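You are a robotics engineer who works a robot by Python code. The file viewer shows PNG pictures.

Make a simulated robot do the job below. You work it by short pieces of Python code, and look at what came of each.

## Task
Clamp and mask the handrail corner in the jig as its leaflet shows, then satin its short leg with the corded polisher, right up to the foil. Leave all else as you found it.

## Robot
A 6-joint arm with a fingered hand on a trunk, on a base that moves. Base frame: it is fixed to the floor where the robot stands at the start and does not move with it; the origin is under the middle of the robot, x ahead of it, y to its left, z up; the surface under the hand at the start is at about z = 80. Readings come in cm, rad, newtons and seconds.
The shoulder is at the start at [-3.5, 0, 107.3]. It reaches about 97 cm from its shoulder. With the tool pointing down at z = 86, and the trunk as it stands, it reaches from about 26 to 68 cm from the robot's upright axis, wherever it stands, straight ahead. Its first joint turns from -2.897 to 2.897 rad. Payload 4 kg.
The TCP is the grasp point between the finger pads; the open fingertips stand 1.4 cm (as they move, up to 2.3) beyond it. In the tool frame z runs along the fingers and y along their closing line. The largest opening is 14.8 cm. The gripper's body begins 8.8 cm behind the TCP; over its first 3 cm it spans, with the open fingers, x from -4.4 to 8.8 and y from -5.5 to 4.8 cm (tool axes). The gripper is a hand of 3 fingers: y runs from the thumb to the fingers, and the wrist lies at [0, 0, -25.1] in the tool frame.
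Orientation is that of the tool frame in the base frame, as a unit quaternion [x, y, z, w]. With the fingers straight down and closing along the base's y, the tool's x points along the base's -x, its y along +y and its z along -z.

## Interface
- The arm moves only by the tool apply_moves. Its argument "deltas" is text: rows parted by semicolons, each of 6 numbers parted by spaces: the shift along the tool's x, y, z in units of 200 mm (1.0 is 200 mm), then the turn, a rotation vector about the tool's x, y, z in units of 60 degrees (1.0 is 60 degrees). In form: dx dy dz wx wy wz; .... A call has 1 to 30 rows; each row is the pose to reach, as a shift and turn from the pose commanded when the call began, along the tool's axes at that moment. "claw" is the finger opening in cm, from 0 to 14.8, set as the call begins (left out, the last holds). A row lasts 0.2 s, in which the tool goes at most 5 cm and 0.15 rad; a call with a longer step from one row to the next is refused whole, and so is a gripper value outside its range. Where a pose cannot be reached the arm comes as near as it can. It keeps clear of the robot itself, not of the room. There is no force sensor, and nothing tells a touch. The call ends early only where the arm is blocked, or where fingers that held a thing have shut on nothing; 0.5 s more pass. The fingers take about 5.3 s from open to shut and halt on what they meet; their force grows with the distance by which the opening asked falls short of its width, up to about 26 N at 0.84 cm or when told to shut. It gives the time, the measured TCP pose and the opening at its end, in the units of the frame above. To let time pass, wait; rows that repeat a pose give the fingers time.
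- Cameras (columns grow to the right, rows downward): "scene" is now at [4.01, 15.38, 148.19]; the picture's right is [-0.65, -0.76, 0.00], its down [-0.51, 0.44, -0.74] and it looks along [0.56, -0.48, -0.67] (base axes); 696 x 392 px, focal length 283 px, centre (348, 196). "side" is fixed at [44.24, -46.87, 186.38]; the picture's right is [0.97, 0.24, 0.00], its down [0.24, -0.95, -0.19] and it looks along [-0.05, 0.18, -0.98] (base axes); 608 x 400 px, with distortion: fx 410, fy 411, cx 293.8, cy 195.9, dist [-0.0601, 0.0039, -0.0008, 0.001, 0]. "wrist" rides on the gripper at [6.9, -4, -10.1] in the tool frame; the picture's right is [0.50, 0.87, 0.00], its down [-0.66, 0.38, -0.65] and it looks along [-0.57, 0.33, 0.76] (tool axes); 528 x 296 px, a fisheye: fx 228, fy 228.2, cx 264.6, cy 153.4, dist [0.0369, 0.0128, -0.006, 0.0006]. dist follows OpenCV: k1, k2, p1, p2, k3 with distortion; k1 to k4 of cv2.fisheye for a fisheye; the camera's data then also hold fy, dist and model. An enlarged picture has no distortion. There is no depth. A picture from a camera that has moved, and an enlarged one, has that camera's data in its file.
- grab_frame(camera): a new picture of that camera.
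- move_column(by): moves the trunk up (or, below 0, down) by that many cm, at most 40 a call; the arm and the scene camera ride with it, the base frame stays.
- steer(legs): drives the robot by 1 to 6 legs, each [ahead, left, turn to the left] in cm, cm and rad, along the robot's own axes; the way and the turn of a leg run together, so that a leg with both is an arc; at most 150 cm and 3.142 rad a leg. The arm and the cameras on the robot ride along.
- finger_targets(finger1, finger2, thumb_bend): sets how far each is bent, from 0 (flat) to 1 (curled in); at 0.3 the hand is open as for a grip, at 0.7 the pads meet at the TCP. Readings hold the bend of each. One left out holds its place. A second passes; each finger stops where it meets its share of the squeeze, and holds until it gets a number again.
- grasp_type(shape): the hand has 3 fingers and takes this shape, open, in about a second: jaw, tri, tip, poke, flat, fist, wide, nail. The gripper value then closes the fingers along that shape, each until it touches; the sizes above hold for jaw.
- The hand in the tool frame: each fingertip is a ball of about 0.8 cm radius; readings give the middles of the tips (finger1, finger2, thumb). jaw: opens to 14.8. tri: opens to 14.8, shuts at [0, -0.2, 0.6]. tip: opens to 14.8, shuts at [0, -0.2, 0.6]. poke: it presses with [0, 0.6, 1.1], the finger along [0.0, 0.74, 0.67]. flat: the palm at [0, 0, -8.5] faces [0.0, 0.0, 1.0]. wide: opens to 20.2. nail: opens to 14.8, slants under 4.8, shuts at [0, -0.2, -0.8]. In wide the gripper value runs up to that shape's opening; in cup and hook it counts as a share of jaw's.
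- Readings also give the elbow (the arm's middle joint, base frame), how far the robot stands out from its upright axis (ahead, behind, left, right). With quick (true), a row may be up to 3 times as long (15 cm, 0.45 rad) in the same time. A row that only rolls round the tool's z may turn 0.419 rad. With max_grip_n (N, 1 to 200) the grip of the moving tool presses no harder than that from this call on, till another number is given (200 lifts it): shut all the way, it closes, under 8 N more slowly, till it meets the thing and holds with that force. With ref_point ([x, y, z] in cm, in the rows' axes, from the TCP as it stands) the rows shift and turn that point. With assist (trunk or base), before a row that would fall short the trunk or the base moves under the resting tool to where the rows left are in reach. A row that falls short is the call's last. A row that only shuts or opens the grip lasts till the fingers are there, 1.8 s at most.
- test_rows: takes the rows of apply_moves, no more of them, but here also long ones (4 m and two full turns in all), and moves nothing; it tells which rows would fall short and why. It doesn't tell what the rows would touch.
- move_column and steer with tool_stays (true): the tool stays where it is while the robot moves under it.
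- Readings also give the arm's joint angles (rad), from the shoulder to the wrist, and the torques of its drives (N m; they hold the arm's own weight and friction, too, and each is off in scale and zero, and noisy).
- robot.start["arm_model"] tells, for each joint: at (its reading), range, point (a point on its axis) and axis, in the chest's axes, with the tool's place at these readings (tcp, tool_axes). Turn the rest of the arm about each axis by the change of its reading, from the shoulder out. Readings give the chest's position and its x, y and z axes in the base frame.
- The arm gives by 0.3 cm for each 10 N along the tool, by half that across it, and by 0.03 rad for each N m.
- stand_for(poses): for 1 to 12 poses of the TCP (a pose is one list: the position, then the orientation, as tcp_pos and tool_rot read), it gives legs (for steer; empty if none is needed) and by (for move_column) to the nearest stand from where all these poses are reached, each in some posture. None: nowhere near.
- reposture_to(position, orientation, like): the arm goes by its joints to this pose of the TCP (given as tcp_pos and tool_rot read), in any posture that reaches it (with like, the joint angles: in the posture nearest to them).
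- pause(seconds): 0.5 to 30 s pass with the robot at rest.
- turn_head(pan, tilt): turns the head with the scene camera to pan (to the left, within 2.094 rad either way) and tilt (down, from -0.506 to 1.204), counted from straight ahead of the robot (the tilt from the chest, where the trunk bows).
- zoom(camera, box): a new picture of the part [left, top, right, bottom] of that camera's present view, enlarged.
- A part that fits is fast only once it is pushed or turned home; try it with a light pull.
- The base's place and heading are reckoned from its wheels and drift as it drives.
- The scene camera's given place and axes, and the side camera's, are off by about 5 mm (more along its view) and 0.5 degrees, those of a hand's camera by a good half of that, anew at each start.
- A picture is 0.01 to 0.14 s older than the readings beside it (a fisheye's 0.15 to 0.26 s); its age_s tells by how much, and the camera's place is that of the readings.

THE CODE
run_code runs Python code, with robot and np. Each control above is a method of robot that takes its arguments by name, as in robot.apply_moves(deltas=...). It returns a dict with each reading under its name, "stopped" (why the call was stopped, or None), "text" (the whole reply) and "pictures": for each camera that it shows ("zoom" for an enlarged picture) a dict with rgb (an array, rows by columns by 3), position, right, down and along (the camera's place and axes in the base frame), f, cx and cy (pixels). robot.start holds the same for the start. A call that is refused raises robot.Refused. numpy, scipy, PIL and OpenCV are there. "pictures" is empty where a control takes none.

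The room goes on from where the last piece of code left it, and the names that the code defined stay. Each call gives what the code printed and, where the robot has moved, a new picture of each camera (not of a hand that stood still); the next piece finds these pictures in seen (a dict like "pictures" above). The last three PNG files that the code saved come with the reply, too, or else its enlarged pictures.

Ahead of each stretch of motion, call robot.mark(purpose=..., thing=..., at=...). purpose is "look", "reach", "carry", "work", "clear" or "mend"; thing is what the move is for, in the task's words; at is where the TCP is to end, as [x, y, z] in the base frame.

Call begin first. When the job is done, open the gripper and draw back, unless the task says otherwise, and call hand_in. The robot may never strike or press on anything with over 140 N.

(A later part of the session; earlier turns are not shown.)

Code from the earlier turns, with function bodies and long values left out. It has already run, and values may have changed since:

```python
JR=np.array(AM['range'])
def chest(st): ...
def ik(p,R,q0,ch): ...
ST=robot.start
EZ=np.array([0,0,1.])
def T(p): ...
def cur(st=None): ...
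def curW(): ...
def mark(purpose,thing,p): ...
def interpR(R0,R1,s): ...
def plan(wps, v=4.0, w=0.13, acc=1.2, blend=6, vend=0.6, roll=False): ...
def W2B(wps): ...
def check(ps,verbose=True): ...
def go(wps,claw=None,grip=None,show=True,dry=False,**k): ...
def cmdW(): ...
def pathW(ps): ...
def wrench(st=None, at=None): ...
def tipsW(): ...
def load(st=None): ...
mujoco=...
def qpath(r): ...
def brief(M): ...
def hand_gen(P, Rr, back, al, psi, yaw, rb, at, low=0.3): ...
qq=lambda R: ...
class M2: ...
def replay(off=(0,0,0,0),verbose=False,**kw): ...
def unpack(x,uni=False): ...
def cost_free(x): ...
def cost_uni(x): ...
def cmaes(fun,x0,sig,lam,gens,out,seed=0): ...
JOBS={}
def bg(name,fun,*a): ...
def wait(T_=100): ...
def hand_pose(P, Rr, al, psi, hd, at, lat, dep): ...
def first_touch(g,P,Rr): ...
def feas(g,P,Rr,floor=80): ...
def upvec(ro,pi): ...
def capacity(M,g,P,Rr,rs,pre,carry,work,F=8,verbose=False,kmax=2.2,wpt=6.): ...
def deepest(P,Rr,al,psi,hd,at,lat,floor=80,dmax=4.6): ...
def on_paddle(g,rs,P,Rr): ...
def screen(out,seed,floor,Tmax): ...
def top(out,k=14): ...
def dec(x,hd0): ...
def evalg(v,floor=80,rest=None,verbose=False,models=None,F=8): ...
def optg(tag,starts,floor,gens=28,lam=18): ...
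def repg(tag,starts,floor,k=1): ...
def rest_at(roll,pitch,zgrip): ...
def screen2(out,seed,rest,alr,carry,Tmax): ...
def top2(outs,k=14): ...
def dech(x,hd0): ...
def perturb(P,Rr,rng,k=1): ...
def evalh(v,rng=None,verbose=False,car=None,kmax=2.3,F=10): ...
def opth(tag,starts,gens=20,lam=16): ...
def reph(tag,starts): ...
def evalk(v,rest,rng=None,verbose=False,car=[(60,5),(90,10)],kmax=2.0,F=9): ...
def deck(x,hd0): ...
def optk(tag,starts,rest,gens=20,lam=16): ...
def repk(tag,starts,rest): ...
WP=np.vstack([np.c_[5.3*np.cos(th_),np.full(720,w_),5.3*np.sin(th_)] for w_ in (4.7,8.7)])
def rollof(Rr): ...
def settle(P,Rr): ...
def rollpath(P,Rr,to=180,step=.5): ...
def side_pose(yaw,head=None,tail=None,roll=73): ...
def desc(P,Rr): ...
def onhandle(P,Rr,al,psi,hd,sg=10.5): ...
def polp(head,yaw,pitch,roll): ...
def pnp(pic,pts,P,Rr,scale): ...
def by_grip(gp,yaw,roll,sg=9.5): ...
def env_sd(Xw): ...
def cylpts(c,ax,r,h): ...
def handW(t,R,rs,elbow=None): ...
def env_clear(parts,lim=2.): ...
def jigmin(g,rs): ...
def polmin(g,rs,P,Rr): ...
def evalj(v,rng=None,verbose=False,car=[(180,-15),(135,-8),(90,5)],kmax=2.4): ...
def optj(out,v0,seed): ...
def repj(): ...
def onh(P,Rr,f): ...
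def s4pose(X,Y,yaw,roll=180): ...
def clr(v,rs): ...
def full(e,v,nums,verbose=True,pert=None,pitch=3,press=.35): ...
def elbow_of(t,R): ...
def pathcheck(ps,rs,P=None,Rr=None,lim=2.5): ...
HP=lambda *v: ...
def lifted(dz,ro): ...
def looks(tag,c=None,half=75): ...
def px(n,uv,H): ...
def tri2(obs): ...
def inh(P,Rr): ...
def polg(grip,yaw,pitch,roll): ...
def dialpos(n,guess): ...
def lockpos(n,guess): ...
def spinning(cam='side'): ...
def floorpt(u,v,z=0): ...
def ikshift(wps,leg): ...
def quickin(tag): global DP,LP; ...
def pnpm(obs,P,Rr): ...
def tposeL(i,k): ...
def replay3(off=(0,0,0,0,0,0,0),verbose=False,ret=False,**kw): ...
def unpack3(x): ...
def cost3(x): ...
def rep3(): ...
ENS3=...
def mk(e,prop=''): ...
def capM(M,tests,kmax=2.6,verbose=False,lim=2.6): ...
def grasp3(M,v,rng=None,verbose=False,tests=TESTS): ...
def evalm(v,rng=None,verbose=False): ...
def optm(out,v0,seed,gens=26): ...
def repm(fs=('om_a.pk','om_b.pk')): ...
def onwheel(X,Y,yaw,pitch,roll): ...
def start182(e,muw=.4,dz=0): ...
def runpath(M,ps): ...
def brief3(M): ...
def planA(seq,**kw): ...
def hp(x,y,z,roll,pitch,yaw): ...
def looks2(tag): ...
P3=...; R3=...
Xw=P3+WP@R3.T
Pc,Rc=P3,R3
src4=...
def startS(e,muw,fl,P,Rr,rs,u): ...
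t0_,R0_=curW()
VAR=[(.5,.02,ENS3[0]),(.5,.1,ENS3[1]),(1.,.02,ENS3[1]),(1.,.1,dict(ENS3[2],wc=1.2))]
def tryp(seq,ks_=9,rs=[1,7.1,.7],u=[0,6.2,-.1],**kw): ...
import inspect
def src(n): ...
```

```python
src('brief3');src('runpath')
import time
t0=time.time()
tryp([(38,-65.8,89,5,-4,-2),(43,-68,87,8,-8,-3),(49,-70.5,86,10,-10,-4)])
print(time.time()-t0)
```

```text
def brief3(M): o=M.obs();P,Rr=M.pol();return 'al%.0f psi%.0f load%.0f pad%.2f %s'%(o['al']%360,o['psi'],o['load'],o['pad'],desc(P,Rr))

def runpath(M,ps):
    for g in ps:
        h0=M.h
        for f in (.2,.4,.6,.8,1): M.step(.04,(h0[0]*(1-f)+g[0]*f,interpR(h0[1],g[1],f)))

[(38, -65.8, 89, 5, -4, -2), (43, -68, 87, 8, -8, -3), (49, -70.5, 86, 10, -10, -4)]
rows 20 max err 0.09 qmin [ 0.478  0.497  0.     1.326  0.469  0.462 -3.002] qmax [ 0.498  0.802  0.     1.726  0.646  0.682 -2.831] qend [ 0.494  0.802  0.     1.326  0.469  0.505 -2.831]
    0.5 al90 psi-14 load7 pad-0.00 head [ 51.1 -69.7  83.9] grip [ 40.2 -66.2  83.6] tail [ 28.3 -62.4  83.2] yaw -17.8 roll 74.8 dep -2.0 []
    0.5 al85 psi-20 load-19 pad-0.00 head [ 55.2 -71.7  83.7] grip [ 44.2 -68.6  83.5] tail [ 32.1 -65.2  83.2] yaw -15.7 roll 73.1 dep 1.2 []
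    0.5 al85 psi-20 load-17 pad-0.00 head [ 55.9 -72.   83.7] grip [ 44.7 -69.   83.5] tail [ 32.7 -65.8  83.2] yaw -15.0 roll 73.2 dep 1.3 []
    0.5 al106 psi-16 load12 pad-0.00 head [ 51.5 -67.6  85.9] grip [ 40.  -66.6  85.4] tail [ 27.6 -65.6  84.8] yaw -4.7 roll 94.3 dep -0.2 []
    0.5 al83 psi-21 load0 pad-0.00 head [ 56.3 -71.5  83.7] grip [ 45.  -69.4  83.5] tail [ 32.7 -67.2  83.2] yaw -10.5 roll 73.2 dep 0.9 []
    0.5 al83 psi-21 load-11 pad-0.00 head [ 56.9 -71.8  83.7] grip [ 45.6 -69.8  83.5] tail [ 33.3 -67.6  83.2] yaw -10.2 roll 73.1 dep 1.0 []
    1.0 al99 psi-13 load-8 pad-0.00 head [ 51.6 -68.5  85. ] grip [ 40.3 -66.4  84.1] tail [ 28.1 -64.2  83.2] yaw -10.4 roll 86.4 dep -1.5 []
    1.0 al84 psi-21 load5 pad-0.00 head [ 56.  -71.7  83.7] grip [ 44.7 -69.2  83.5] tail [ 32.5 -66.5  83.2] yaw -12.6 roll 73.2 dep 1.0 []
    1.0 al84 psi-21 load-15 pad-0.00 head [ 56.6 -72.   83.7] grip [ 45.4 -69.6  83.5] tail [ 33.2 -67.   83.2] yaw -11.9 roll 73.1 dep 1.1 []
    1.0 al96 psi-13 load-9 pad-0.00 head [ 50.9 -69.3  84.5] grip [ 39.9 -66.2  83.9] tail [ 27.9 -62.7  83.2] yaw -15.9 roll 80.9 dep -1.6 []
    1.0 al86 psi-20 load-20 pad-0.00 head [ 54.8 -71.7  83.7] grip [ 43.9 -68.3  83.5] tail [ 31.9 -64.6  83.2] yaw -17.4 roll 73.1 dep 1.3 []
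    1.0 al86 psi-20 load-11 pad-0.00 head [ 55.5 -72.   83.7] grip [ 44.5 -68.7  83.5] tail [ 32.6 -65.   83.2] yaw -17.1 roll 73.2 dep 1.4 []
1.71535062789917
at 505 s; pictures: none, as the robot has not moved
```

```python
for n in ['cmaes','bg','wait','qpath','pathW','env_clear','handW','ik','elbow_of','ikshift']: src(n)
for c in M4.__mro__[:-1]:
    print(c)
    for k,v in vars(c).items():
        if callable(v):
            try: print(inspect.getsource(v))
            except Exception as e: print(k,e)
import os;print(os.cpu_count())
```

```text
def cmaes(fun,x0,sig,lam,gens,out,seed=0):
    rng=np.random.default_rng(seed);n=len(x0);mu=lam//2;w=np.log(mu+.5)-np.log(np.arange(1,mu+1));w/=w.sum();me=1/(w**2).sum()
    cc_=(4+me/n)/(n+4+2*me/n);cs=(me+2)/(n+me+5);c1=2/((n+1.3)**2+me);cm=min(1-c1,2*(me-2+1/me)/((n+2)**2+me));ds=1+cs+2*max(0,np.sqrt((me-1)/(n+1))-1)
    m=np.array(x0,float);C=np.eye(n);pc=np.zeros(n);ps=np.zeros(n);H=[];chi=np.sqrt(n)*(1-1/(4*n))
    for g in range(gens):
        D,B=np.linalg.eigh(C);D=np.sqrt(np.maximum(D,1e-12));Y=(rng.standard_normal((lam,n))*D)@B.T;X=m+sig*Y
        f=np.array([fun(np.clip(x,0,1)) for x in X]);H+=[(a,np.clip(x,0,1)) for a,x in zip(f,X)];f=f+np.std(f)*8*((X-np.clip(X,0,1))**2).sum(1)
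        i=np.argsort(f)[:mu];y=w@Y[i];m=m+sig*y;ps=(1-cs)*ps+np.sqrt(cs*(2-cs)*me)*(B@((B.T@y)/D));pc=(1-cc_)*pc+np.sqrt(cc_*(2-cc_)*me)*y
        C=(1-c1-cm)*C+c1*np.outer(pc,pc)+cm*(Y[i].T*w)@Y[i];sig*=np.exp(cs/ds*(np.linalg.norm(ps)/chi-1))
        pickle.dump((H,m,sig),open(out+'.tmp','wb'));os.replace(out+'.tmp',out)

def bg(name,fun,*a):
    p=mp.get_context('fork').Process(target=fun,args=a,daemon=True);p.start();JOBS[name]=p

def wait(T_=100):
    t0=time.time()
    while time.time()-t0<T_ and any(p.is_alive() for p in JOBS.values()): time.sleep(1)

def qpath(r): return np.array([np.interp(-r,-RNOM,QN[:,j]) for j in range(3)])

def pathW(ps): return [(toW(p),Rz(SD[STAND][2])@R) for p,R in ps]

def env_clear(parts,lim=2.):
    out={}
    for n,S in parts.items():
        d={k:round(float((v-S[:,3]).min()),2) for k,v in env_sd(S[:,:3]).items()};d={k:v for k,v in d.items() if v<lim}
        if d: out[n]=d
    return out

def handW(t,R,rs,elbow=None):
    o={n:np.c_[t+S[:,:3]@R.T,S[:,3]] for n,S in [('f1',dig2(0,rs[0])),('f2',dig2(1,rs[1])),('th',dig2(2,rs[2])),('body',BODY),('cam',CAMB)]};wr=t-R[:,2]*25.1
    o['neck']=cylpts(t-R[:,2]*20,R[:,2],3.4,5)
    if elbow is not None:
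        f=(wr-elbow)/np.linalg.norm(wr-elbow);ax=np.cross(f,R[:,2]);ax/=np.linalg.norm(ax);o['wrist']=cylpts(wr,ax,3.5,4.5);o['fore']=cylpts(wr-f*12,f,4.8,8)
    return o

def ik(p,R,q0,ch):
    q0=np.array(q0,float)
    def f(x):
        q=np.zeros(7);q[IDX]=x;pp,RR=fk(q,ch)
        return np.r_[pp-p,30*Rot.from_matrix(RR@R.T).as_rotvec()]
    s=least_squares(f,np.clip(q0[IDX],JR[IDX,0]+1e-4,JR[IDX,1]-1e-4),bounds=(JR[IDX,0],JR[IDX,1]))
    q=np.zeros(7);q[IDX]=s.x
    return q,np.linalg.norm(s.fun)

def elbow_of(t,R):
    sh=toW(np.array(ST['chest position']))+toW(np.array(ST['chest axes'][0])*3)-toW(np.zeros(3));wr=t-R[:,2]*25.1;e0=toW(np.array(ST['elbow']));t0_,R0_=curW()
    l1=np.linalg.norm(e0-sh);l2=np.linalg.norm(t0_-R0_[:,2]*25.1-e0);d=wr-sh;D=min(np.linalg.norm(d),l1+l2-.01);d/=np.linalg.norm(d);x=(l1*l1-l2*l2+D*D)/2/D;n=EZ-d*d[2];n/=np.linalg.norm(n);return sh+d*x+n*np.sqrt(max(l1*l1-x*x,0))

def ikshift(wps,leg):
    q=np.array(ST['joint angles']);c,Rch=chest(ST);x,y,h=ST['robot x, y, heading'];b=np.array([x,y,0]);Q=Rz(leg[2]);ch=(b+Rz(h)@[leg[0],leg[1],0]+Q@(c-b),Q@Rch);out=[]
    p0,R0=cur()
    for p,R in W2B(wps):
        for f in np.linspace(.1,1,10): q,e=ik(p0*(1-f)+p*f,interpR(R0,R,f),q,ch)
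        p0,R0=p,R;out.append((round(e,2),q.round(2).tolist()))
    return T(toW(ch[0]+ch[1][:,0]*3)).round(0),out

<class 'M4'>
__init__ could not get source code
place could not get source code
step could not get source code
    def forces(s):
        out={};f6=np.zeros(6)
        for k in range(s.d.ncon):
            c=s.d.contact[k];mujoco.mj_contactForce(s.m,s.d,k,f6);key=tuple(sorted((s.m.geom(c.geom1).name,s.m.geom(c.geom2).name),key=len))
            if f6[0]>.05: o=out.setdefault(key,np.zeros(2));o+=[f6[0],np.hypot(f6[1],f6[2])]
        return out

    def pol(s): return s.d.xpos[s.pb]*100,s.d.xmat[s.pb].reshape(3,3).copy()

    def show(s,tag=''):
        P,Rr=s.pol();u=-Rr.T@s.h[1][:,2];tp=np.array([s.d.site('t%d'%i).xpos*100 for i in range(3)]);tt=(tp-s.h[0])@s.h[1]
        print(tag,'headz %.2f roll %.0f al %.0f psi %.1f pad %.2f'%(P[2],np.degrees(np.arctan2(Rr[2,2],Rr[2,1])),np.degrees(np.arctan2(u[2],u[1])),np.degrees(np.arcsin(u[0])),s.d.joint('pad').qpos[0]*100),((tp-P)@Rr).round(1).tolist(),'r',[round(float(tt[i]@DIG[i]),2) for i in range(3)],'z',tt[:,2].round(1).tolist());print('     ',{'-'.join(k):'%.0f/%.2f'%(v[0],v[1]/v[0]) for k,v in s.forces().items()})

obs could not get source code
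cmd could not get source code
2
at 505 s; pictures: none, as the robot has not moved
```

```python
import pickle
MS=[startS(e,muw,fl,Pc,Rc,[1,7.1,.7],[0,6.2,-.1]) for muw,fl,e in VAR]
print({k:type(v).__name__ for k,v in vars(MS[0]).items()})
for M in MS: print(brief3(M));M.show()
print(JR, ST['joint angles'])
print(((tipsW()-Pc)@Rc).round(1))
```

```text
{'p': 'dict', 'share': 'ndarray', 'm': 'MjModel', 'd': 'MjData', 'hb': 'int', 'pb': 'int', 'ext': 'NoneType', 'pa': 'int32', 'ts': 'list', 'u': 'ndarray', 'num': 'ndarray', 'h': 'tuple'}
al134 psi-29 load15 pad-0.00 head [ 46.6 -65.3  88.4] grip [ 35.5 -65.3  91.6] tail [ 23.5 -65.3  95.1] yaw 0.0 roll 114.9
 headz 88.36 roll 115 al 134 psi -28.8 pad -0.00 [[-11.2, -0.5, -4.5], [-9.9, 3.6, 1.5], [-9.9, -1.1, -3.8]] r [1.08, 6.64, 0.73] z [1.2, 0.6, 1.0]
      {'bench-wheel': '8/0.05', 'm0-barrel': '14/0.34', 'd0-d2': '17/0.03', 'm1-barrel': '18/0.34', 'm2-barrel': '11/0.39'}
al134 psi-29 load15 pad-0.00 head [ 46.6 -65.1  88.4] grip [ 35.5 -65.3  91.6] tail [ 23.5 -65.4  95. ] yaw 0.7 roll 115.7
 headz 88.45 roll 116 al 134 psi -28.6 pad -0.00 [[-11.2, -0.5, -4.5], [-10.0, 3.6, 1.5], [-9.9, -1.0, -3.8]] r [1.1, 6.6, 0.73] z [1.2, 0.6, 1.0]
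      {'bench-wheel': '9/0.07', 'm0-barrel': '11/0.44', 'd0-d2': '16/0.09', 'm1-barrel': '16/0.37', 'm2-barrel': '11/0.40'}
al134 psi-29 load15 pad-0.00 head [ 46.6 -65.1  88.4] grip [ 35.5 -65.3  91.6] tail [ 23.5 -65.4  95. ] yaw 0.7 roll 115.7
 headz 88.45 roll 116 al 134 psi -28.6 pad -0.00 [[-11.2, -0.5, -4.5], [-10.0, 3.6, 1.5], [-9.9, -1.0, -3.8]] r [1.1, 6.6, 0.73] z [1.2, 0.6, 1.0]
      {'bench-wheel': '9/0.07', 'm0-barrel': '11/0.44', 'd0-d2': '16/0.09', 'm1-barrel': '16/0.37', 'm2-barrel': '11/0.40'}
al132 psi-29 load15 pad-0.00 head [ 46.6 -65.5  88.2] grip [ 35.6 -65.3  91.5] tail [ 23.6 -65.   95.1] yaw -1.3 roll 113.2
 headz 88.18 roll 113 al 132 psi -28.8 pad -0.00 [[-11.2, -0.6, -4.3], [-9.9, 3.5, 1.3], [-10.0, -1.2, -3.6]] r [1.1, 6.47, 0.64] z [1.2, 0.6, 1.0]
      {'bench-wheel': '9/0.15', 'm0-barrel': '12/0.40', 'd0-d2': '14/0.10', 'm1-barrel': '9/0.47', 'd1-paddle': '4/0.48', 'm2-barrel': '6/0.46'}
[[-2.862  2.862]
 [-1.466  2.059]
 [ 0.     0.   ]
 [ 0.035  2.566]
 [-2.862  2.862]
 [-2.007  2.007]
 [-3.002  3.002]] [0.506, 0.487, 0.0, 1.747, 0.677, 0.672, -3.035]
[[-11.8  -0.2  -4. ]
 [-10.1   3.9   1.3]
 [-10.6  -0.4  -4.2]]
at 505 s; pictures: none, as the robot has not moved
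```

```python
import copy
SNAP=[(copy.copy(M.d),M.u.copy(),M.h,M.share.copy()) for M in MS]
def restore(i):
    M=MS[i];d,u,h,sh=SNAP[i];mujoco.mj_copyData(M.d,M.m,d) if hasattr(mujoco,'mj_copyData') else None
    M.d.qpos[:]=d.qpos;M.d.qvel[:]=d.qvel;M.d.ctrl[:]=d.ctrl;M.d.mocap_pos[:]=d.mocap_pos;M.d.mocap_quat[:]=d.mocap_quat;M.u=u.copy();M.h=h;M.share=sh.copy();mujoco.mj_forward(M.m,M.d);return M
G0=np.array([35.6,-64.8,92.3,0,0,0.])
print(T(hp(*G0)[0]),T(curW()[0]),T(cmdW()[0]))
def seqpath(seq,n=7):
    K=np.r_[[G0],seq];out=[]
    for i in range(len(seq)):
        for f in np.arange(1,n+1)/n: out.append(hp(*(K[i]*(1-f)+K[i+1]*f)))
    return out
def simseq(i,ps,verbose=0):
    M=restore(i);vmax=0;fb=0;pad=0;P,Rr=M.pol();z0=np.array([P[2],(P-Rr[:,0]*24)[2]]);jig=0;g0=curW()
    for k,g in enumerate(ps+[ps[-1]]*2):
        h0=M.h
        for f in (.2,.4,.6,.8,1):
            M.step(.04,(h0[0]*(1-f)+g[0]*f,interpR(h0[1],g[1],f)));P,Rr=M.pol();z=np.array([P[2],(P-Rr[:,0]*24)[2]]);vmax=max(vmax,(z0-z).max()/.04);z0=z
        F=M.forces();fb=max(fb,sum(v[0] for k_,v in F.items() if 'bench' in k_ and not({'wheel','tail','head','barrel'}&set(k_))));pad=max(pad,M.d.joint('pad').qpos[0]*100)
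        tl=T(P-Rr[:,0]*24);jig=max(jig,tl[1]+62.3)
        if verbose and k%verbose==verbose-1: print('   ',k,brief3(M),'dep %.1f v %.0f fb %.0f'%(-((P-Rr[:,0]*11.5-M.h[0])@M.h[1])[2],vmax,fb))
    return dict(v=vmax,fb=fb,pad=pad,jig=jig,head=T(P),tail=tl,roll=rollof(Rr),yaw=np.degrees(np.arctan2(*T(Rr[:,0])[[1,0]])))
t0=time.time()
ps=seqpath(np.array([(38,-64.8,89,5,-4,-2),(43,-65.5,87.2,10,-8,-4),(50.5,-67,86.5,14,-10,-6)]))
print(simseq(0,ps,2),time.time()-t0)
print(simseq(1,ps,2),time.time()-t0)
```

```text
[ 35.48  -67.598  89.243] [ 35.469 -67.61   89.27 ] [ 35.449 -67.653  89.401]
    1 al129 psi-25 load9 pad0.04 head [ 47.3 -65.5  88.1] grip [ 36.1 -65.1  90.5] tail [ 23.8 -64.8  93. ] yaw -1.8 roll 112.2 dep 1.4 v 7 fb 0
    3 al125 psi-21 load17 pad0.05 head [ 48.  -65.8  87.9] grip [ 36.6 -65.   89.2] tail [ 24.2 -64.   90.7] yaw -4.4 roll 109.4 dep 1.0 v 7 fb 0
    5 al120 psi-16 load24 pad-0.00 head [ 48.5 -66.5  87.4] grip [ 37.2 -64.6  87.5] tail [ 24.8 -62.6  87.7] yaw -9.2 roll 104.9 dep 0.3 v 13 fb 0
    7 al118 psi-12 load18 pad-0.00 head [ 49.4 -66.6  87.3] grip [ 38.1 -64.7  86.5] tail [ 25.8 -62.6  85.5] yaw -9.8 roll 104.7 dep 0.1 v 13 fb 0
    9 al116 psi-10 load18 pad-0.00 head [ 50.7 -67.1  87.2] grip [ 39.5 -64.9  85.8] tail [ 27.4 -62.5  84.3] yaw -11.1 roll 103.6 dep -0.1 v 13 fb 0
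    11 al113 psi-9 load11 pad-0.00 head [ 52.1 -67.6  87. ] grip [ 41.1 -65.1  85.2] tail [ 29.  -62.3  83.2] yaw -12.9 roll 102.1 dep -0.2 v 13 fb 0
    13 al109 psi-12 load-11 pad-0.00 head [ 53.5 -68.6  86.4] grip [ 42.6 -65.3  84.8] tail [ 30.7 -61.7  83.2] yaw -16.8 roll 97.4 dep -0.0 v 13 fb 0
    15 al106 psi-13 load-8 pad-0.00 head [ 55.2 -69.3  86.1] grip [ 44.4 -65.6  84.7] tail [ 32.7 -61.5  83.2] yaw -19.0 roll 95.2 dep 0.1 v 13 fb 0
    17 al104 psi-14 load9 pad-0.00 head [ 57.2 -69.9  85.8] grip [ 46.5 -66.   84.6] tail [ 34.8 -61.8  83.2] yaw -19.8 roll 93.7 dep 0.3 v 13 fb 0
    19 al102 psi-16 load-3 pad-0.00 head [ 59.2 -70.4  85.6] grip [ 48.5 -66.5  84.5] tail [ 36.8 -62.2  83.2] yaw -20.2 roll 92.3 dep 0.4 v 13 fb 0
    21 al100 psi-16 load1 pad-0.00 head [ 60.6 -70.8  85.5] grip [ 49.9 -66.8  84.4] tail [ 38.3 -62.4  83.2] yaw -20.5 roll 91.4 dep 0.3 v 13 fb 0
{'v': np.float64(12.926852129814037), 'fb': 0, 'pad': np.float64(0.051547850026803184), 'jig': np.float64(0.7848736262830727), 'head': array([ 60.65 , -70.791,  85.514]), 'tail': array([ 38.278, -62.417,  83.201]), 'roll': np.float64(91.44436063363531), 'yaw': np.float64(-20.520762594217505)} 0.4915916919708252
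    1 al131 psi-25 load9 pad0.00 head [ 47.3 -65.1  88.4] grip [ 36.  -65.2  90.6] tail [ 23.8 -65.3  93. ] yaw 0.4 roll 114.5 dep 1.5 v 6 fb 0
    3 al128 psi-21 load12 pad0.03 head [ 48.1 -65.2  88.3] grip [ 36.7 -65.1  89.5] tail [ 24.2 -65.1  90.7] yaw -0.1 roll 113.6 dep 1.3 v 6 fb 0
    5 al125 psi-17 load15 pad0.06 head [ 48.8 -65.3  88.2] grip [ 37.3 -65.1  88.3] tail [ 24.8 -64.8  88.4] yaw -1.3 roll 112.4 dep 1.1 v 6 fb 0
    7 al122 psi-14 load18 pad0.01 head [ 49.6 -65.6  88. ] grip [ 38.2 -65.   87.2] tail [ 25.7 -64.4  86.3] yaw -2.9 roll 110.6 dep 0.8 v 6 fb 0
    9 al118 psi-12 load18 pad-0.00 head [ 50.9 -66.2  87.6] grip [ 39.6 -65.2  86.3] tail [ 27.2 -64.   84.9] yaw -5.5 roll 107.0 dep 0.4 v 6 fb 0
    11 al115 psi-10 load17 pad-0.00 head [ 52.2 -66.7  87.4] grip [ 41.  -65.3  85.4] tail [ 28.7 -63.8  83.2] yaw -7.1 roll 105.2 dep 0.1 v 7 fb 0
    13 al110 psi-12 load-5 pad-0.00 head [ 53.7 -67.6  86.8] grip [ 42.5 -65.6  85.1] tail [ 30.3 -63.4  83.2] yaw -10.0 roll 100.6 dep 0.2 v 7 fb 0
    15 al106 psi-13 load8 pad-0.00 head [ 55.5 -68.3  86.4] grip [ 44.4 -65.9  84.9] tail [ 32.3 -63.4  83.2] yaw -11.9 roll 97.8 dep 0.3 v 7 fb 0
    17 al104 psi-14 load-5 pad-0.00 head [ 57.6 -69.   86.1] grip [ 46.5 -66.3  84.7] tail [ 34.4 -63.5  83.2] yaw -13.4 roll 95.7 dep 0.4 v 7 fb 0
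    19 al101 psi-16 load-7 pad-0.00 head [ 59.6 -69.7  85.9] grip [ 48.5 -66.8  84.6] tail [ 36.5 -63.6  83.2] yaw -15.0 roll 93.9 dep 0.5 v 7 fb 0
    21 al100 psi-16 load1 pad-0.00 head [ 60.9 -70.2  85.7] grip [ 49.9 -67.   84.5] tail [ 38.  -63.6  83.2] yaw -16.0 roll 92.7 dep 0.4 v 7 fb 0
{'v': np.float64(6.942238839217296), 'fb': 0, 'pad': np.float64(0.07847335185364031), 'jig': 0, 'head': array([ 60.938, -70.215,  85.697]), 'tail': array([ 38.   , -63.613,  83.197]), 'roll': np.float64(92.68846027025151), 'yaw': np.float64(-16.057507222864928)} 1.2682585716247559
at 505 s; pictures: none, as the robot has not moved
```

```python
LO_=np.array([[35,-68,87,-5,-18,-15],[37,-71,84.5,-10,-28,-30],[40,-75,83.5,-15,-32,-40],[44,-78,83,-20,-35,-50]],float)
HI_=np.array([[42,-62,93,20,5,10],[48,-61,91,30,5,15],[52,-60,90,40,5,20],[52,-60,90,45,5,25]],float)
def jpen(seq):
    q=np.array(ST['joint angles']);ch=chest(ST);pen=0
    for p,R in W2B([hp(*s_) for s_ in seq]):
        q,e=ik(p,R,q,ch);pen+=10*e+30*max(0,.3-q[5])
    return pen
def objA(x):
    seq=LO_+(HI_-LO_)*x.reshape(4,6);f=jpen(seq)
    if f>15: return 100+f
    ps=seqpath(seq,5)
    for i in (0,3):
        o=simseq(i,ps);f+=.5*(max(o['v'],6)+.3*o['fb']+10*o['jig']+40*max(0,o['pad']-.1)+1.2*max(0,o['tail'][1]+71)+2*max(0,33-o['tail'][0])+.3*abs(o['yaw']+12)+.1*abs(o['roll']-73))
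    return f
def objB(x):
    seq=LO_+(HI_-LO_)*x.reshape(4,6);f=jpen(seq)
    if f>15: return 200+f
    ps=seqpath(seq,5)
    for i in (0,2):
        o=simseq(i,ps);f+=.5*(.3*max(o['v'],10)+.3*o['fb']+10*o['jig']+40*max(0,o['pad']-.1)+2*max(0,30-o['tail'][0])+abs(o['roll']-180))
    return f
x0=((np.array([(38,-64.8,89,5,-6,-2),(42,-65.5,87,8,-12,-4),(45,-68,86,8,-14,-6),(48,-72,85,8,-14,-8)])-LO_)/(HI_-LO_)).ravel()
x1=((np.array([(38,-64.8,90,8,-8,-2),(42,-64,88,15,-15,-8),(45,-63,88,22,-18,-12),(48,-62,88,30,-20,-16)])-LO_)/(HI_-LO_)).ravel()
t0=time.time();print(objA(x0),objB(x1),time.time()-t0)
bg('A',cmaes,objA,x0,.12,12,40,'/tmp/sdA.pk');bg('B',cmaes,objB,x1,.18,12,40,'/tmp/sdB.pk');wait(80)
def best(fn):
    H,m,sig=pickle.load(open(fn,'rb'));H.sort(key=lambda h:h[0]);print(len(H),'sig %.3f'%sig,[round(h[0],1) for h in H[:5]]);return H[0][1],np.clip(m,0,1)
best('/tmp/sdA.pk');best('/tmp/sdB.pk')
```

```text
123.72227517642098 177.39141654162677 0.868593692779541
168 sig 0.086 [np.float64(22.4), np.float64(25.7), np.float64(26.5), np.float64(28.8), np.float64(31.1)]
180 sig 0.131 [np.float64(129.8), np.float64(130.0), np.float64(137.3), np.float64(137.3), np.float64(137.5)]
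at 505 s; pictures: none, as the robot has not moved
```

```python
wait(100);best('/tmp/sdA.pk');best('/tmp/sdB.pk')
```

```text
312 sig 0.069 [np.float64(16.2), np.float64(16.3), np.float64(18.6), np.float64(18.6), np.float64(18.8)]
360 sig 0.130 [np.float64(95.1), np.float64(95.1), np.float64(96.0), np.float64(96.7), np.float64(96.8)]
at 505 s; pictures: none, as the robot has not moved
```

```python
wait(80)
for fn in ['/tmp/sdA.pk','/tmp/sdB.pk']:
    b,m=best(fn);seq=LO_+(HI_-LO_)*b.reshape(4,6);print(seq.round(1));print((LO_+(HI_-LO_)*m.reshape(4,6)).round(1));ps=seqpath(seq,5)
    for i in range(4): 
        o=simseq(i,ps,5 if i==0 else 0);print({k:np.round(v,1) for k,v in o.items()})
```

```text
420 sig 0.059 [np.float64(12.7), np.float64(14.0), np.float64(14.1), np.float64(14.2), np.float64(14.6)]
[[ 40.  -64.4  89.3   1.2  -0.7   1. ]
 [ 40.2 -64.2  88.1  18.7  -5.8  10.6]
 [ 46.5 -69.5  85.3  11.3  -6.6 -10.5]
 [ 48.9 -74.2  85.3  27.9  -1.   -3.8]]
[[ 40.4 -65.   89.2   3.8  -1.6  -0.3]
 [ 40.2 -65.1  87.4  18.6  -4.2  13.3]
 [ 46.3 -68.1  85.8  10.2  -5.9  -9.3]
 [ 48.8 -74.4  85.4  28.7  -2.   -2.2]]
    4 al127 psi-11 load2 pad-0.00 head [ 50.7 -65.9  87.9] grip [ 39.3 -64.3  87.7] tail [ 26.9 -62.7  87.6] yaw -7.6 roll 109.2 dep 0.7 v 10 fb 0
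    9 al121 psi-5 load-16 pad-0.01 head [ 51.1 -64.6  88.8] grip [ 39.9 -64.6  86.1] tail [ 27.8 -64.7  83.1] yaw 0.3 roll 119.3 dep 0.2 v 10 fb 0
    14 al78 psi-19 load-17 pad-0.00 head [ 55.6 -70.9  83.7] grip [ 44.3 -68.8  83.5] tail [ 32.1 -66.5  83.2] yaw -10.7 roll 72.2 dep 1.1 v 10 fb 0
    19 al65 psi-15 load6 pad-0.00 head [ 57.6 -76.9  83.7] grip [ 46.5 -73.9  83.5] tail [ 34.5 -70.6  83.2] yaw -15.1 roll 73.1 dep 0.9 v 10 fb 0
{'v': np.float64(9.6), 'fb': np.int64(0), 'pad': np.float64(0.0), 'jig': np.int64(0), 'head': array([ 57.8, -77.1,  83.7]), 'tail': array([ 34.6, -71.2,  83.2]), 'roll': np.float64(73.1), 'yaw': np.float64(-14.2)}
{'v': np.float64(10.1), 'fb': np.int64(0), 'pad': np.float64(0.0), 'jig': np.int64(0), 'head': array([ 57.9, -76.8,  83.7]), 'tail': array([ 34.4, -71.7,  83.2]), 'roll': np.float64(73.1), 'yaw': np.float64(-12.5)}
{'v': np.float64(12.5), 'fb': np.int64(0), 'pad': np.int64(0), 'jig': np.int64(0), 'head': array([ 57.8, -76.7,  83.7]), 'tail': array([ 34.3, -71.9,  83.2]), 'roll': np.float64(73.1), 'yaw': np.float64(-11.4)}
{'v': np.float64(13.2), 'fb': np.int64(0), 'pad': np.int64(0), 'jig': np.float64(0.1), 'head': array([ 57.2, -77.1,  83.7]), 'tail': array([ 34. , -70.9,  83.2]), 'roll': np.float64(73.1), 'yaw': np.float64(-15.0)}
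468 sig 0.112 [np.float64(81.6), np.float64(83.0), np.float64(85.5), np.float64(87.4), np.float64(90.1)]
[[ 37.8 -66.7  87.    9.4  -2.6   1.7]
 [ 39.1 -65.5  90.5  30.   -4.2  12.8]
 [ 49.  -72.8  90.   40.  -16.8 -30.7]
 [ 51.8 -60.   90.   45.  -28.2  -6.9]]
[[ 37.8 -66.9  87.    8.8  -3.3  -0.3]
 [ 39.  -64.6  90.8  30.    1.2   4.7]
 [ 48.4 -72.3  90.   40.  -20.4 -32.7]
 [ 51.1 -60.   90.   45.  -23.3   3.2]]
    4 al101 psi-9 load-18 pad-0.01 head [ 48.6 -68.1  85.4] grip [ 37.3 -66.3  84.3] tail [ 25.1 -64.3  83.2] yaw -9.2 roll 90.8 dep -0.4 v 16 fb 0
    9 al69 psi-20 load0 pad-0.00 head [ 49.2 -69.5  83.7] grip [ 38.  -66.8  83.5] tail [ 25.9 -63.9  83.2] yaw -13.5 roll 73.1 dep -4.3 v 16 fb 0
    14 al36 psi-16 load2 pad-0.00 head [ 51.6 -70.4  83.7] grip [ 40.2 -68.9  83.5] tail [ 27.8 -67.3  83.2] yaw -7.5 roll 70.0 dep 1.0 v 16 fb 0
    19 al61 psi-28 load-17 pad-0.00 head [ 54.3 -68.2  86.4] grip [ 42.9 -68.1  84.8] tail [ 30.5 -68.   83.2] yaw -0.5 roll 97.6 dep -0.7 v 16 fb 0
{'v': np.float64(15.9), 'fb': np.int64(0), 'pad': np.float64(0.1), 'jig': np.int64(0), 'head': array([ 54.5, -67.8,  86.8]), 'tail': array([ 30.7, -67.7,  83.2]), 'roll': np.float64(100.9), 'yaw': np.float64(-0.3)}
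{'v': np.float64(25.6), 'fb': np.int64(0), 'pad': np.float64(0.1), 'jig': np.int64(0), 'head': array([ 57. , -63.7,  87.1]), 'tail': array([ 42. , -82. ,  83.2]), 'roll': np.float64(103.5), 'yaw': np.float64(50.7)}
{'v': np.float64(21.2), 'fb': np.int64(0), 'pad': np.float64(0.1), 'jig': np.int64(0), 'head': array([ 57. , -65.3,  87.6]), 'tail': array([ 38.4, -79.8,  83.2]), 'roll': np.float64(107.1), 'yaw': np.float64(37.8)}
{'v': np.float64(39.3), 'fb': np.int64(0), 'pad': np.float64(0.0), 'jig': np.int64(0), 'head': array([ 57. , -63.2,  87.3]), 'tail': array([ 44.6, -83.3,  83.2]), 'roll': np.float64(105.2), 'yaw': np.float64(58.4)}
at 505 s; pictures: none, as the robot has not moved
```

```python
for p in JOBS.values():
    if p.is_alive(): p.terminate()
def try2(seq,verb=0,**kw):
    pb=plan(W2B([hp(*s_) for s_ in seq]),**dict(dict(v=1.2,w=.06,acc=.3,vend=.25,blend=3),**kw));print(seq);check(pb);ps=pathW(pb)
    for i in range(4):
        o=simseq(i,ps,verb if i==0 else 0);print('  ',{k:np.round(v,2 if k=='pad' else 1).tolist() for k,v in o.items()})
try2([(40,-64.7,89.2,8,-2.5,2),(43,-65.3,87.2,16,-4.5,4)])
try2([(43,-65,87.2,16,-4.5,4)])
try2([(43,-65,87.2,16,-8,0)])
try2([(42,-65,87.2,14,-3,4)])
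try2([(43,-65,87.2,16,-4.5,4),(47,-69.5,85.4,16,-5,-3),(49.5,-74,85.2,18,-4,-5)],4)
```

```text
[(40, -64.7, 89.2, 8, -2.5, 2), (43, -65.3, 87.2, 16, -4.5, 4)]
rows 14 max err 0.00 qmin [ 0.396  0.498  0.     1.517  0.235  0.509 -2.976] qmax [ 0.497  0.662  0.     1.718  0.625  0.687 -2.698] qend [ 0.396  0.662  0.     1.517  0.235  0.509 -2.698]
   {'v': 16.1, 'fb': 0, 'pad': 0.08, 'jig': 0, 'head': [53.6, -67.4, 86.9], 'tail': [30.3, -63.3, 83.2], 'roll': 101.4, 'yaw': -10.0}
   {'v': 11.0, 'fb': 0, 'pad': 0.05, 'jig': 0, 'head': [53.9, -66.6, 87.1], 'tail': [30.3, -64.7, 83.2], 'roll': 103.4, 'yaw': -4.5}
   {'v': 15.8, 'fb': 0, 'pad': 0.05, 'jig': 0, 'head': [53.9, -66.7, 87.2], 'tail': [30.3, -64.5, 83.2], 'roll': 103.6, 'yaw': -5.5}
   {'v': 14.1, 'fb': 0, 'pad': 0, 'jig': 0, 'head': [53.6, -67.7, 86.8], 'tail': [30.4, -63.1, 83.2], 'roll': 100.7, 'yaw': -11.2}
[(43, -65, 87.2, 16, -4.5, 4)]
rows 14 max err 0.00 qmin [ 0.391  0.498  0.     1.518  0.23   0.508 -2.974] qmax [ 0.496  0.661  0.     1.718  0.623  0.687 -2.69 ] qend [ 0.391  0.661  0.     1.518  0.23   0.508 -2.69 ]
   {'v': 15.2, 'fb': 0, 'pad': 0.13, 'jig': 0, 'head': [53.7, -66.9, 87.1], 'tail': [30.3, -63.3, 83.2], 'roll': 102.7, 'yaw': -8.8}
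   {'v': 13.9, 'fb': 0, 'pad': 0.07, 'jig': 0, 'head': [53.9, -66.5, 87.2], 'tail': [30.3, -64.2, 83.2], 'roll': 104.1, 'yaw': -5.7}
   {'v': 15.9, 'fb': 0, 'pad': 0.1, 'jig': 0, 'head': [53.9, -66.5, 87.3], 'tail': [30.4, -64.2, 83.2], 'roll': 104.4, 'yaw': -5.6}
   {'v': 17.7, 'fb': 0, 'pad': 0.0, 'jig': 1.7, 'head': [53.8, -68.6, 85.9], 'tail': [31.3, -60.6, 83.2], 'roll': 93.8, 'yaw': -19.6}
[(43, -65, 87.2, 16, -8, 0)]
rows 14 max err 0.00 qmin [ 0.382  0.497  0.     1.59   0.227  0.395 -2.974] qmax [ 0.496  0.635  0.     1.72   0.625  0.684 -2.619] qend [ 0.382  0.635  0.     1.59   0.227  0.395 -2.619]
   {'v': 20.0, 'fb': 0, 'pad': 0.21, 'jig': 3.0, 'head': [54.5, -70.4, 83.7], 'tail': [33.2, -59.3, 83.2], 'roll': 73.2, 'yaw': -27.5}
   {'v': 12.5, 'fb': 0, 'pad': 0.08, 'jig': 0, 'head': [54.1, -67.0, 86.9], 'tail': [30.6, -63.5, 83.2], 'roll': 101.3, 'yaw': -8.4}
   {'v': 27.4, 'fb': 0, 'pad': 0.1, 'jig': 0.9, 'head': [54.9, -68.7, 85.3], 'tail': [32.1, -61.4, 83.2], 'roll': 89.9, 'yaw': -17.7}
   {'v': 16.5, 'fb': 0, 'pad': 0, 'jig': 0.9, 'head': [53.8, -68.3, 86.1], 'tail': [31.0, -61.4, 83.2], 'roll': 95.8, 'yaw': -16.8}
[(42, -65, 87.2, 14, -3, 4)]
rows 13 max err 0.00 qmin [ 0.404  0.498  0.     1.533  0.292  0.538 -2.974] qmax [ 0.497  0.654  0.     1.718  0.623  0.687 -2.748] qend [ 0.404  0.654  0.     1.533  0.292  0.538 -2.748]
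   {'v': 16.8, 'fb': 0, 'pad': 0.09, 'jig': 0, 'head': [52.6, -67.0, 86.9], 'tail': [29.2, -63.0, 83.2], 'roll': 101.7, 'yaw': -9.7}
   {'v': 12.8, 'fb': 0, 'pad': 0.05, 'jig': 0, 'head': [52.8, -66.5, 87.3], 'tail': [29.3, -64.2, 83.2], 'roll': 104.5, 'yaw': -5.6}
   {'v': 17.7, 'fb': 0, 'pad': 0.08, 'jig': 0, 'head': [52.9, -66.8, 87.1], 'tail': [29.4, -63.6, 83.2], 'roll': 102.9, 'yaw': -7.8}
   {'v': 15.5, 'fb': 0, 'pad': 0, 'jig': 0, 'head': [52.5, -67.4, 86.8], 'tail': [29.3, -62.6, 83.2], 'roll': 100.9, 'yaw': -11.8}
[(43, -65, 87.2, 16, -4.5, 4), (47, -69.5, 85.4, 16, -5, -3), (49.5, -74, 85.2, 18, -4, -5)]
rows 23 max err 0.00 qmin [ 0.406  0.498  0.     1.168  0.124  0.52  -2.974] qmax [ 0.496  0.865  0.     1.718  0.623  0.687 -2.539] qend [ 0.495  0.865  0.     1.168  0.124  0.659 -2.539]
    3 al127 psi-24 load15 pad0.02 head [ 48.1 -65.5  88.1] grip [ 36.8 -65.1  90.3] tail [ 24.5 -64.8  92.8] yaw -1.7 roll 111.9 dep 1.2 v 5 fb 0
    7 al117 psi-9 load18 pad-0.00 head [ 51.2 -66.1  87.8] grip [ 39.8 -64.9  86.6] tail [ 27.4 -63.7  85.4] yaw -5.7 roll 108.6 dep 0.1 v 17 fb 0
    11 al98 psi-11 load9 pad-0.00 head [ 54.3 -68.5  85.8] grip [ 43.1 -66.2  84.5] tail [ 31.  -63.7  83.2] yaw -11.5 roll 93.3 dep 0.3 v 17 fb 0
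    15 al76 psi-17 load-4 pad-0.00 head [ 56.3 -71.9  83.7] grip [ 45.1 -69.6  83.5] tail [ 32.8 -67.1  83.2] yaw -11.5 roll 73.1 dep 0.8 v 17 fb 0
    19 al76 psi-16 load-10 pad-0.00 head [ 57.7 -75.5  83.7] grip [ 46.6 -72.6  83.5] tail [ 34.6 -69.3  83.2] yaw -15.0 roll 73.1 dep 1.1 v 17 fb 0
    23 al75 psi-16 load-2 pad-0.00 head [ 58.3 -76.9  83.7] grip [ 47.2 -73.7  83.5] tail [ 35.2 -70.3  83.2] yaw -15.8 roll 73.1 dep 1.1 v 17 fb 0
   {'v': 16.8, 'fb': 0, 'pad': 0.07, 'jig': 0, 'head': [58.3, -76.9, 83.7], 'tail': [35.2, -70.3, 83.2], 'roll': 73.1, 'yaw': -15.8}
   {'v': 15.5, 'fb': 0, 'pad': 0.06, 'jig': 0, 'head': [58.5, -76.5, 83.7], 'tail': [35.1, -71.2, 83.2], 'roll': 73.1, 'yaw': -12.8}
   {'v': 18.6, 'fb': 0, 'pad': 0.09, 'jig': 0, 'head': [58.5, -76.4, 83.7], 'tail': [35.0, -71.3, 83.2], 'roll': 73.1, 'yaw': -12.4}
   {'v': 43.5, 'fb': 0, 'pad': 0.12, 'jig': 5.6, 'head': [56.4, -76.6, 83.7], 'tail': [34.2, -67.5, 83.2], 'roll': 54.8, 'yaw': -22.4}
at 505 s; pictures: none, as the robot has not moved
```

```python
for seq in [[(40,-64.7,89.3,6,-1,2),(42.5,-65.3,87.3,16,-3,9)],[(42.5,-65.3,87.3,16,-3,9)],[(42.5,-65,87.5,10,-1,5)],[(42.5,-65,87.5,12,0,8)],[(42.5,-65.3,87.5,18,-3,13)],[(42.5,-64.5,87.5,6,-2,1)]]:
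    try2(seq,v=.8,w=.04)
```

```text
[(40, -64.7, 89.3, 6, -1, 2), (42.5, -65.3, 87.3, 16, -3, 9)]
rows 16 max err 0.00 qmin [ 0.405  0.499  0.     1.493  0.263  0.561 -2.976] qmax [ 0.497  0.669  0.     1.717  0.626  0.69  -2.812] qend [ 0.405  0.669  0.     1.493  0.263  0.561 -2.812]
   {'v': 14.2, 'fb': 0, 'pad': 0.06, 'jig': 0, 'head': [53.0, -66.7, 87.4], 'tail': [29.5, -64.1, 83.2], 'roll': 105.8, 'yaw': -6.3}
   {'v': 11.4, 'fb': 0, 'pad': 0.03, 'jig': 0, 'head': [53.3, -66.0, 87.6], 'tail': [29.7, -65.5, 83.2], 'roll': 107.6, 'yaw': -1.2}
   {'v': 13.1, 'fb': 0, 'pad': 0.09, 'jig': 0, 'head': [53.3, -66.1, 87.6], 'tail': [29.7, -65.3, 83.2], 'roll': 107.4, 'yaw': -1.9}
   {'v': 16.6, 'fb': 0, 'pad': 0, 'jig': 0, 'head': [53.0, -67.3, 87.0], 'tail': [29.7, -63.1, 83.2], 'roll': 102.0, 'yaw': -10.1}
[(42.5, -65.3, 87.3, 16, -3, 9)]
rows 14 max err 0.00 qmin [ 0.405  0.498  0.     1.493  0.263  0.561 -2.976] qmax [ 0.497  0.669  0.     1.717  0.622  0.688 -2.812] qend [ 0.405  0.669  0.     1.493  0.263  0.561 -2.812]
   {'v': 14.2, 'fb': 0, 'pad': 0.09, 'jig': 0, 'head': [53.0, -66.7, 87.3], 'tail': [29.5, -64.2, 83.2], 'roll': 104.7, 'yaw': -6.1}
   {'v': 13.7, 'fb': 0, 'pad': 0.05, 'jig': 0, 'head': [53.3, -66.0, 87.5], 'tail': [29.7, -65.5, 83.2], 'roll': 106.6, 'yaw': -1.3}
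   {'v': 13.6, 'fb': 0, 'pad': 0.08, 'jig': 0, 'head': [53.4, -65.9, 87.6], 'tail': [29.8, -65.7, 83.2], 'roll': 107.5, 'yaw': -0.5}
   {'v': 36.6, 'fb': 0, 'pad': 0, 'jig': 2.3, 'head': [53.2, -69.0, 85.3], 'tail': [31.1, -60.0, 83.2], 'roll': 90.0, 'yaw': -22.1}
[(42.5, -65, 87.5, 10, -1, 5)]
rows 14 max err 0.00 qmin [ 0.43   0.499  0.     1.459  0.383  0.643 -2.976] qmax [ 0.497  0.689  0.     1.716  0.625  0.691 -2.837] qend [ 0.43   0.689  0.     1.459  0.383  0.643 -2.837]
   {'v': 13.8, 'fb': 0, 'pad': 0.09, 'jig': 0, 'head': [53.0, -66.8, 87.4], 'tail': [29.6, -63.2, 83.2], 'roll': 105.5, 'yaw': -8.7}
   {'v': 11.9, 'fb': 0, 'pad': 0.06, 'jig': 0, 'head': [53.2, -66.0, 87.6], 'tail': [29.7, -64.4, 83.2], 'roll': 107.0, 'yaw': -4.0}
   {'v': 14.5, 'fb': 0, 'pad': 0.05, 'jig': 0, 'head': [53.2, -66.1, 87.6], 'tail': [29.7, -64.3, 83.2], 'roll': 107.3, 'yaw': -4.5}
   {'v': 16.5, 'fb': 0, 'pad': 0, 'jig': 0, 'head': [53.0, -67.0, 87.2], 'tail': [29.7, -62.9, 83.2], 'roll': 104.1, 'yaw': -9.8}
[(42.5, -65, 87.5, 12, 0, 8)]
rows 14 max err 0.00 qmin [ 0.421  0.499  0.     1.43   0.321  0.669 -2.975] qmax [ 0.497  0.696  0.     1.715  0.623  0.691 -2.832] qend [ 0.421  0.696  0.     1.43   0.321  0.671 -2.832]
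   {'v': 14.0, 'fb': 0, 'pad': 0.05, 'jig': 0, 'head': [52.9, -66.4, 87.6], 'tail': [29.5, -63.7, 83.2], 'roll': 107.6, 'yaw': -6.6}
   {'v': 12.6, 'fb': 0, 'pad': 0.05, 'jig': 0, 'head': [53.2, -65.7, 87.8], 'tail': [29.6, -65.0, 83.2], 'roll': 109.1, 'yaw': -1.7}
   {'v': 14.0, 'fb': 0, 'pad': 0.1, 'jig': 0, 'head': [53.2, -65.7, 87.9], 'tail': [29.6, -64.9, 83.2], 'roll': 109.6, 'yaw': -1.9}
   {'v': 23.5, 'fb': 0, 'pad': 0, 'jig': 2.7, 'head': [53.3, -68.9, 85.6], 'tail': [31.3, -59.6, 83.2], 'roll': 92.2, 'yaw': -22.8}
[(42.5, -65.3, 87.5, 18, -3, 13)]
rows 15 max err 0.00 qmin [ 0.4    0.498  0.     1.485  0.231  0.564 -2.977] qmax [ 0.497  0.667  0.     1.717  0.621  0.689 -2.854] qend [ 0.4    0.667  0.     1.485  0.231  0.564 -2.854]
   {'v': 14.1, 'fb': 0, 'pad': 0.11, 'jig': 0, 'head': [53.0, -66.0, 87.8], 'tail': [29.5, -65.3, 83.2], 'roll': 109.3, 'yaw': -1.7}
   {'v': 12.6, 'fb': 0, 'pad': 0.05, 'jig': 0, 'head': [53.3, -65.2, 88.1], 'tail': [29.8, -66.6, 83.1], 'roll': 111.4, 'yaw': 3.5}
   {'v': 16.7, 'fb': 0, 'pad': 0.09, 'jig': 0, 'head': [54.3, -66.3, 87.3], 'tail': [30.7, -64.8, 83.2], 'roll': 104.6, 'yaw': -3.8}
   {'v': 17.0, 'fb': 0, 'pad': 0, 'jig': 0, 'head': [53.1, -66.3, 87.6], 'tail': [29.6, -64.9, 83.2], 'roll': 107.4, 'yaw': -3.5}
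[(42.5, -64.5, 87.5, 6, -2, 1)]
rows 14 max err 0.00 qmin [ 0.441  0.499  0.     1.494  0.504  0.617 -2.977] qmax [ 0.498  0.683  0.     1.717  0.628  0.69  -2.871] qend [ 0.441  0.683  0.     1.494  0.504  0.617 -2.871]
   {'v': 14.3, 'fb': 0, 'pad': 0.11, 'jig': 0.8, 'head': [53.1, -67.0, 87.4], 'tail': [30.2, -61.5, 83.2], 'roll': 105.3, 'yaw': -13.7}
   {'v': 7.4, 'fb': 0, 'pad': 0.06, 'jig': 0, 'head': [53.3, -66.2, 87.6], 'tail': [29.9, -62.8, 83.2], 'roll': 107.0, 'yaw': -8.2}
   {'v': 13.8, 'fb': 0, 'pad': 0.09, 'jig': 0, 'head': [53.3, -66.3, 87.6], 'tail': [30.0, -62.8, 83.2], 'roll': 107.4, 'yaw': -8.5}
   {'v': 16.9, 'fb': 0, 'pad': 0, 'jig': 1.1, 'head': [52.9, -67.2, 87.3], 'tail': [30.0, -61.2, 83.2], 'roll': 104.4, 'yaw': -14.6}
at 505 s; pictures: none, as the robot has not moved
```

```python
mark('mend','polisher',hp(42.5,-65.3,87.3,16,-3,9)[0])
r=go([hp(39.7,-64.7,89.7,6,-1,2)],v=.9,w=.05,acc=.3,vend=.25)
load();print(wrench());quickin('185');Pe,Re=looks2('185')
```

```text
rows 10 max err 0.00 qmin [ 0.453  0.499  0.     1.591  0.505  0.633 -2.976] qmax [ 0.497  0.596  0.     1.717  0.625  0.69  -2.899] qend [ 0.453  0.596  0.     1.591  0.505  0.633 -2.899]
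t 507.7 stopped None | TCP(table) [ 39.665 -67.945  87.11 ] head 138.0 z-axis [ 0.253  0.2   -0.947] meas-cmd [-0.07  -0.142  0.16 ] rot err [ 0.005 -0.014 -0.002] w 0.0
  tips [[0.46, 1.47, 0.26], [-6.27, 4.02, 0.17], [-0.05, 0.65, 0.66]] bend [0.7, 0.35, 0.3]
  q [0.461, 0.59, 0.0, 1.606, 0.532, 0.621, -2.932] tq [4.34, -28.52, -1.43, -9.4, 1.05, -0.77, 0.31] chest [-47.27, -54.21, 107.82] base [-40.89, -54.42, -0.021]
vertical load -11.8 N at a -1.0 y 4.1 chi 29.6
(array([ -0. ,   1. , -12.1]), array([-39.,  39.,  33.]))
dial [423.  332.5] 1.0 lock [146.1 255.1] moved [-40.9  44.7] [  9.6 -15.4]
head [ 50.7 -64.9  86.9] grip [ 39.6 -64.9  89.9] tail [ 27.5 -64.8  93.1] yaw -0.4 roll 122.9
at 508 s; pictures: scene, wrist, side, a1.png, a2.png, a3.png
```

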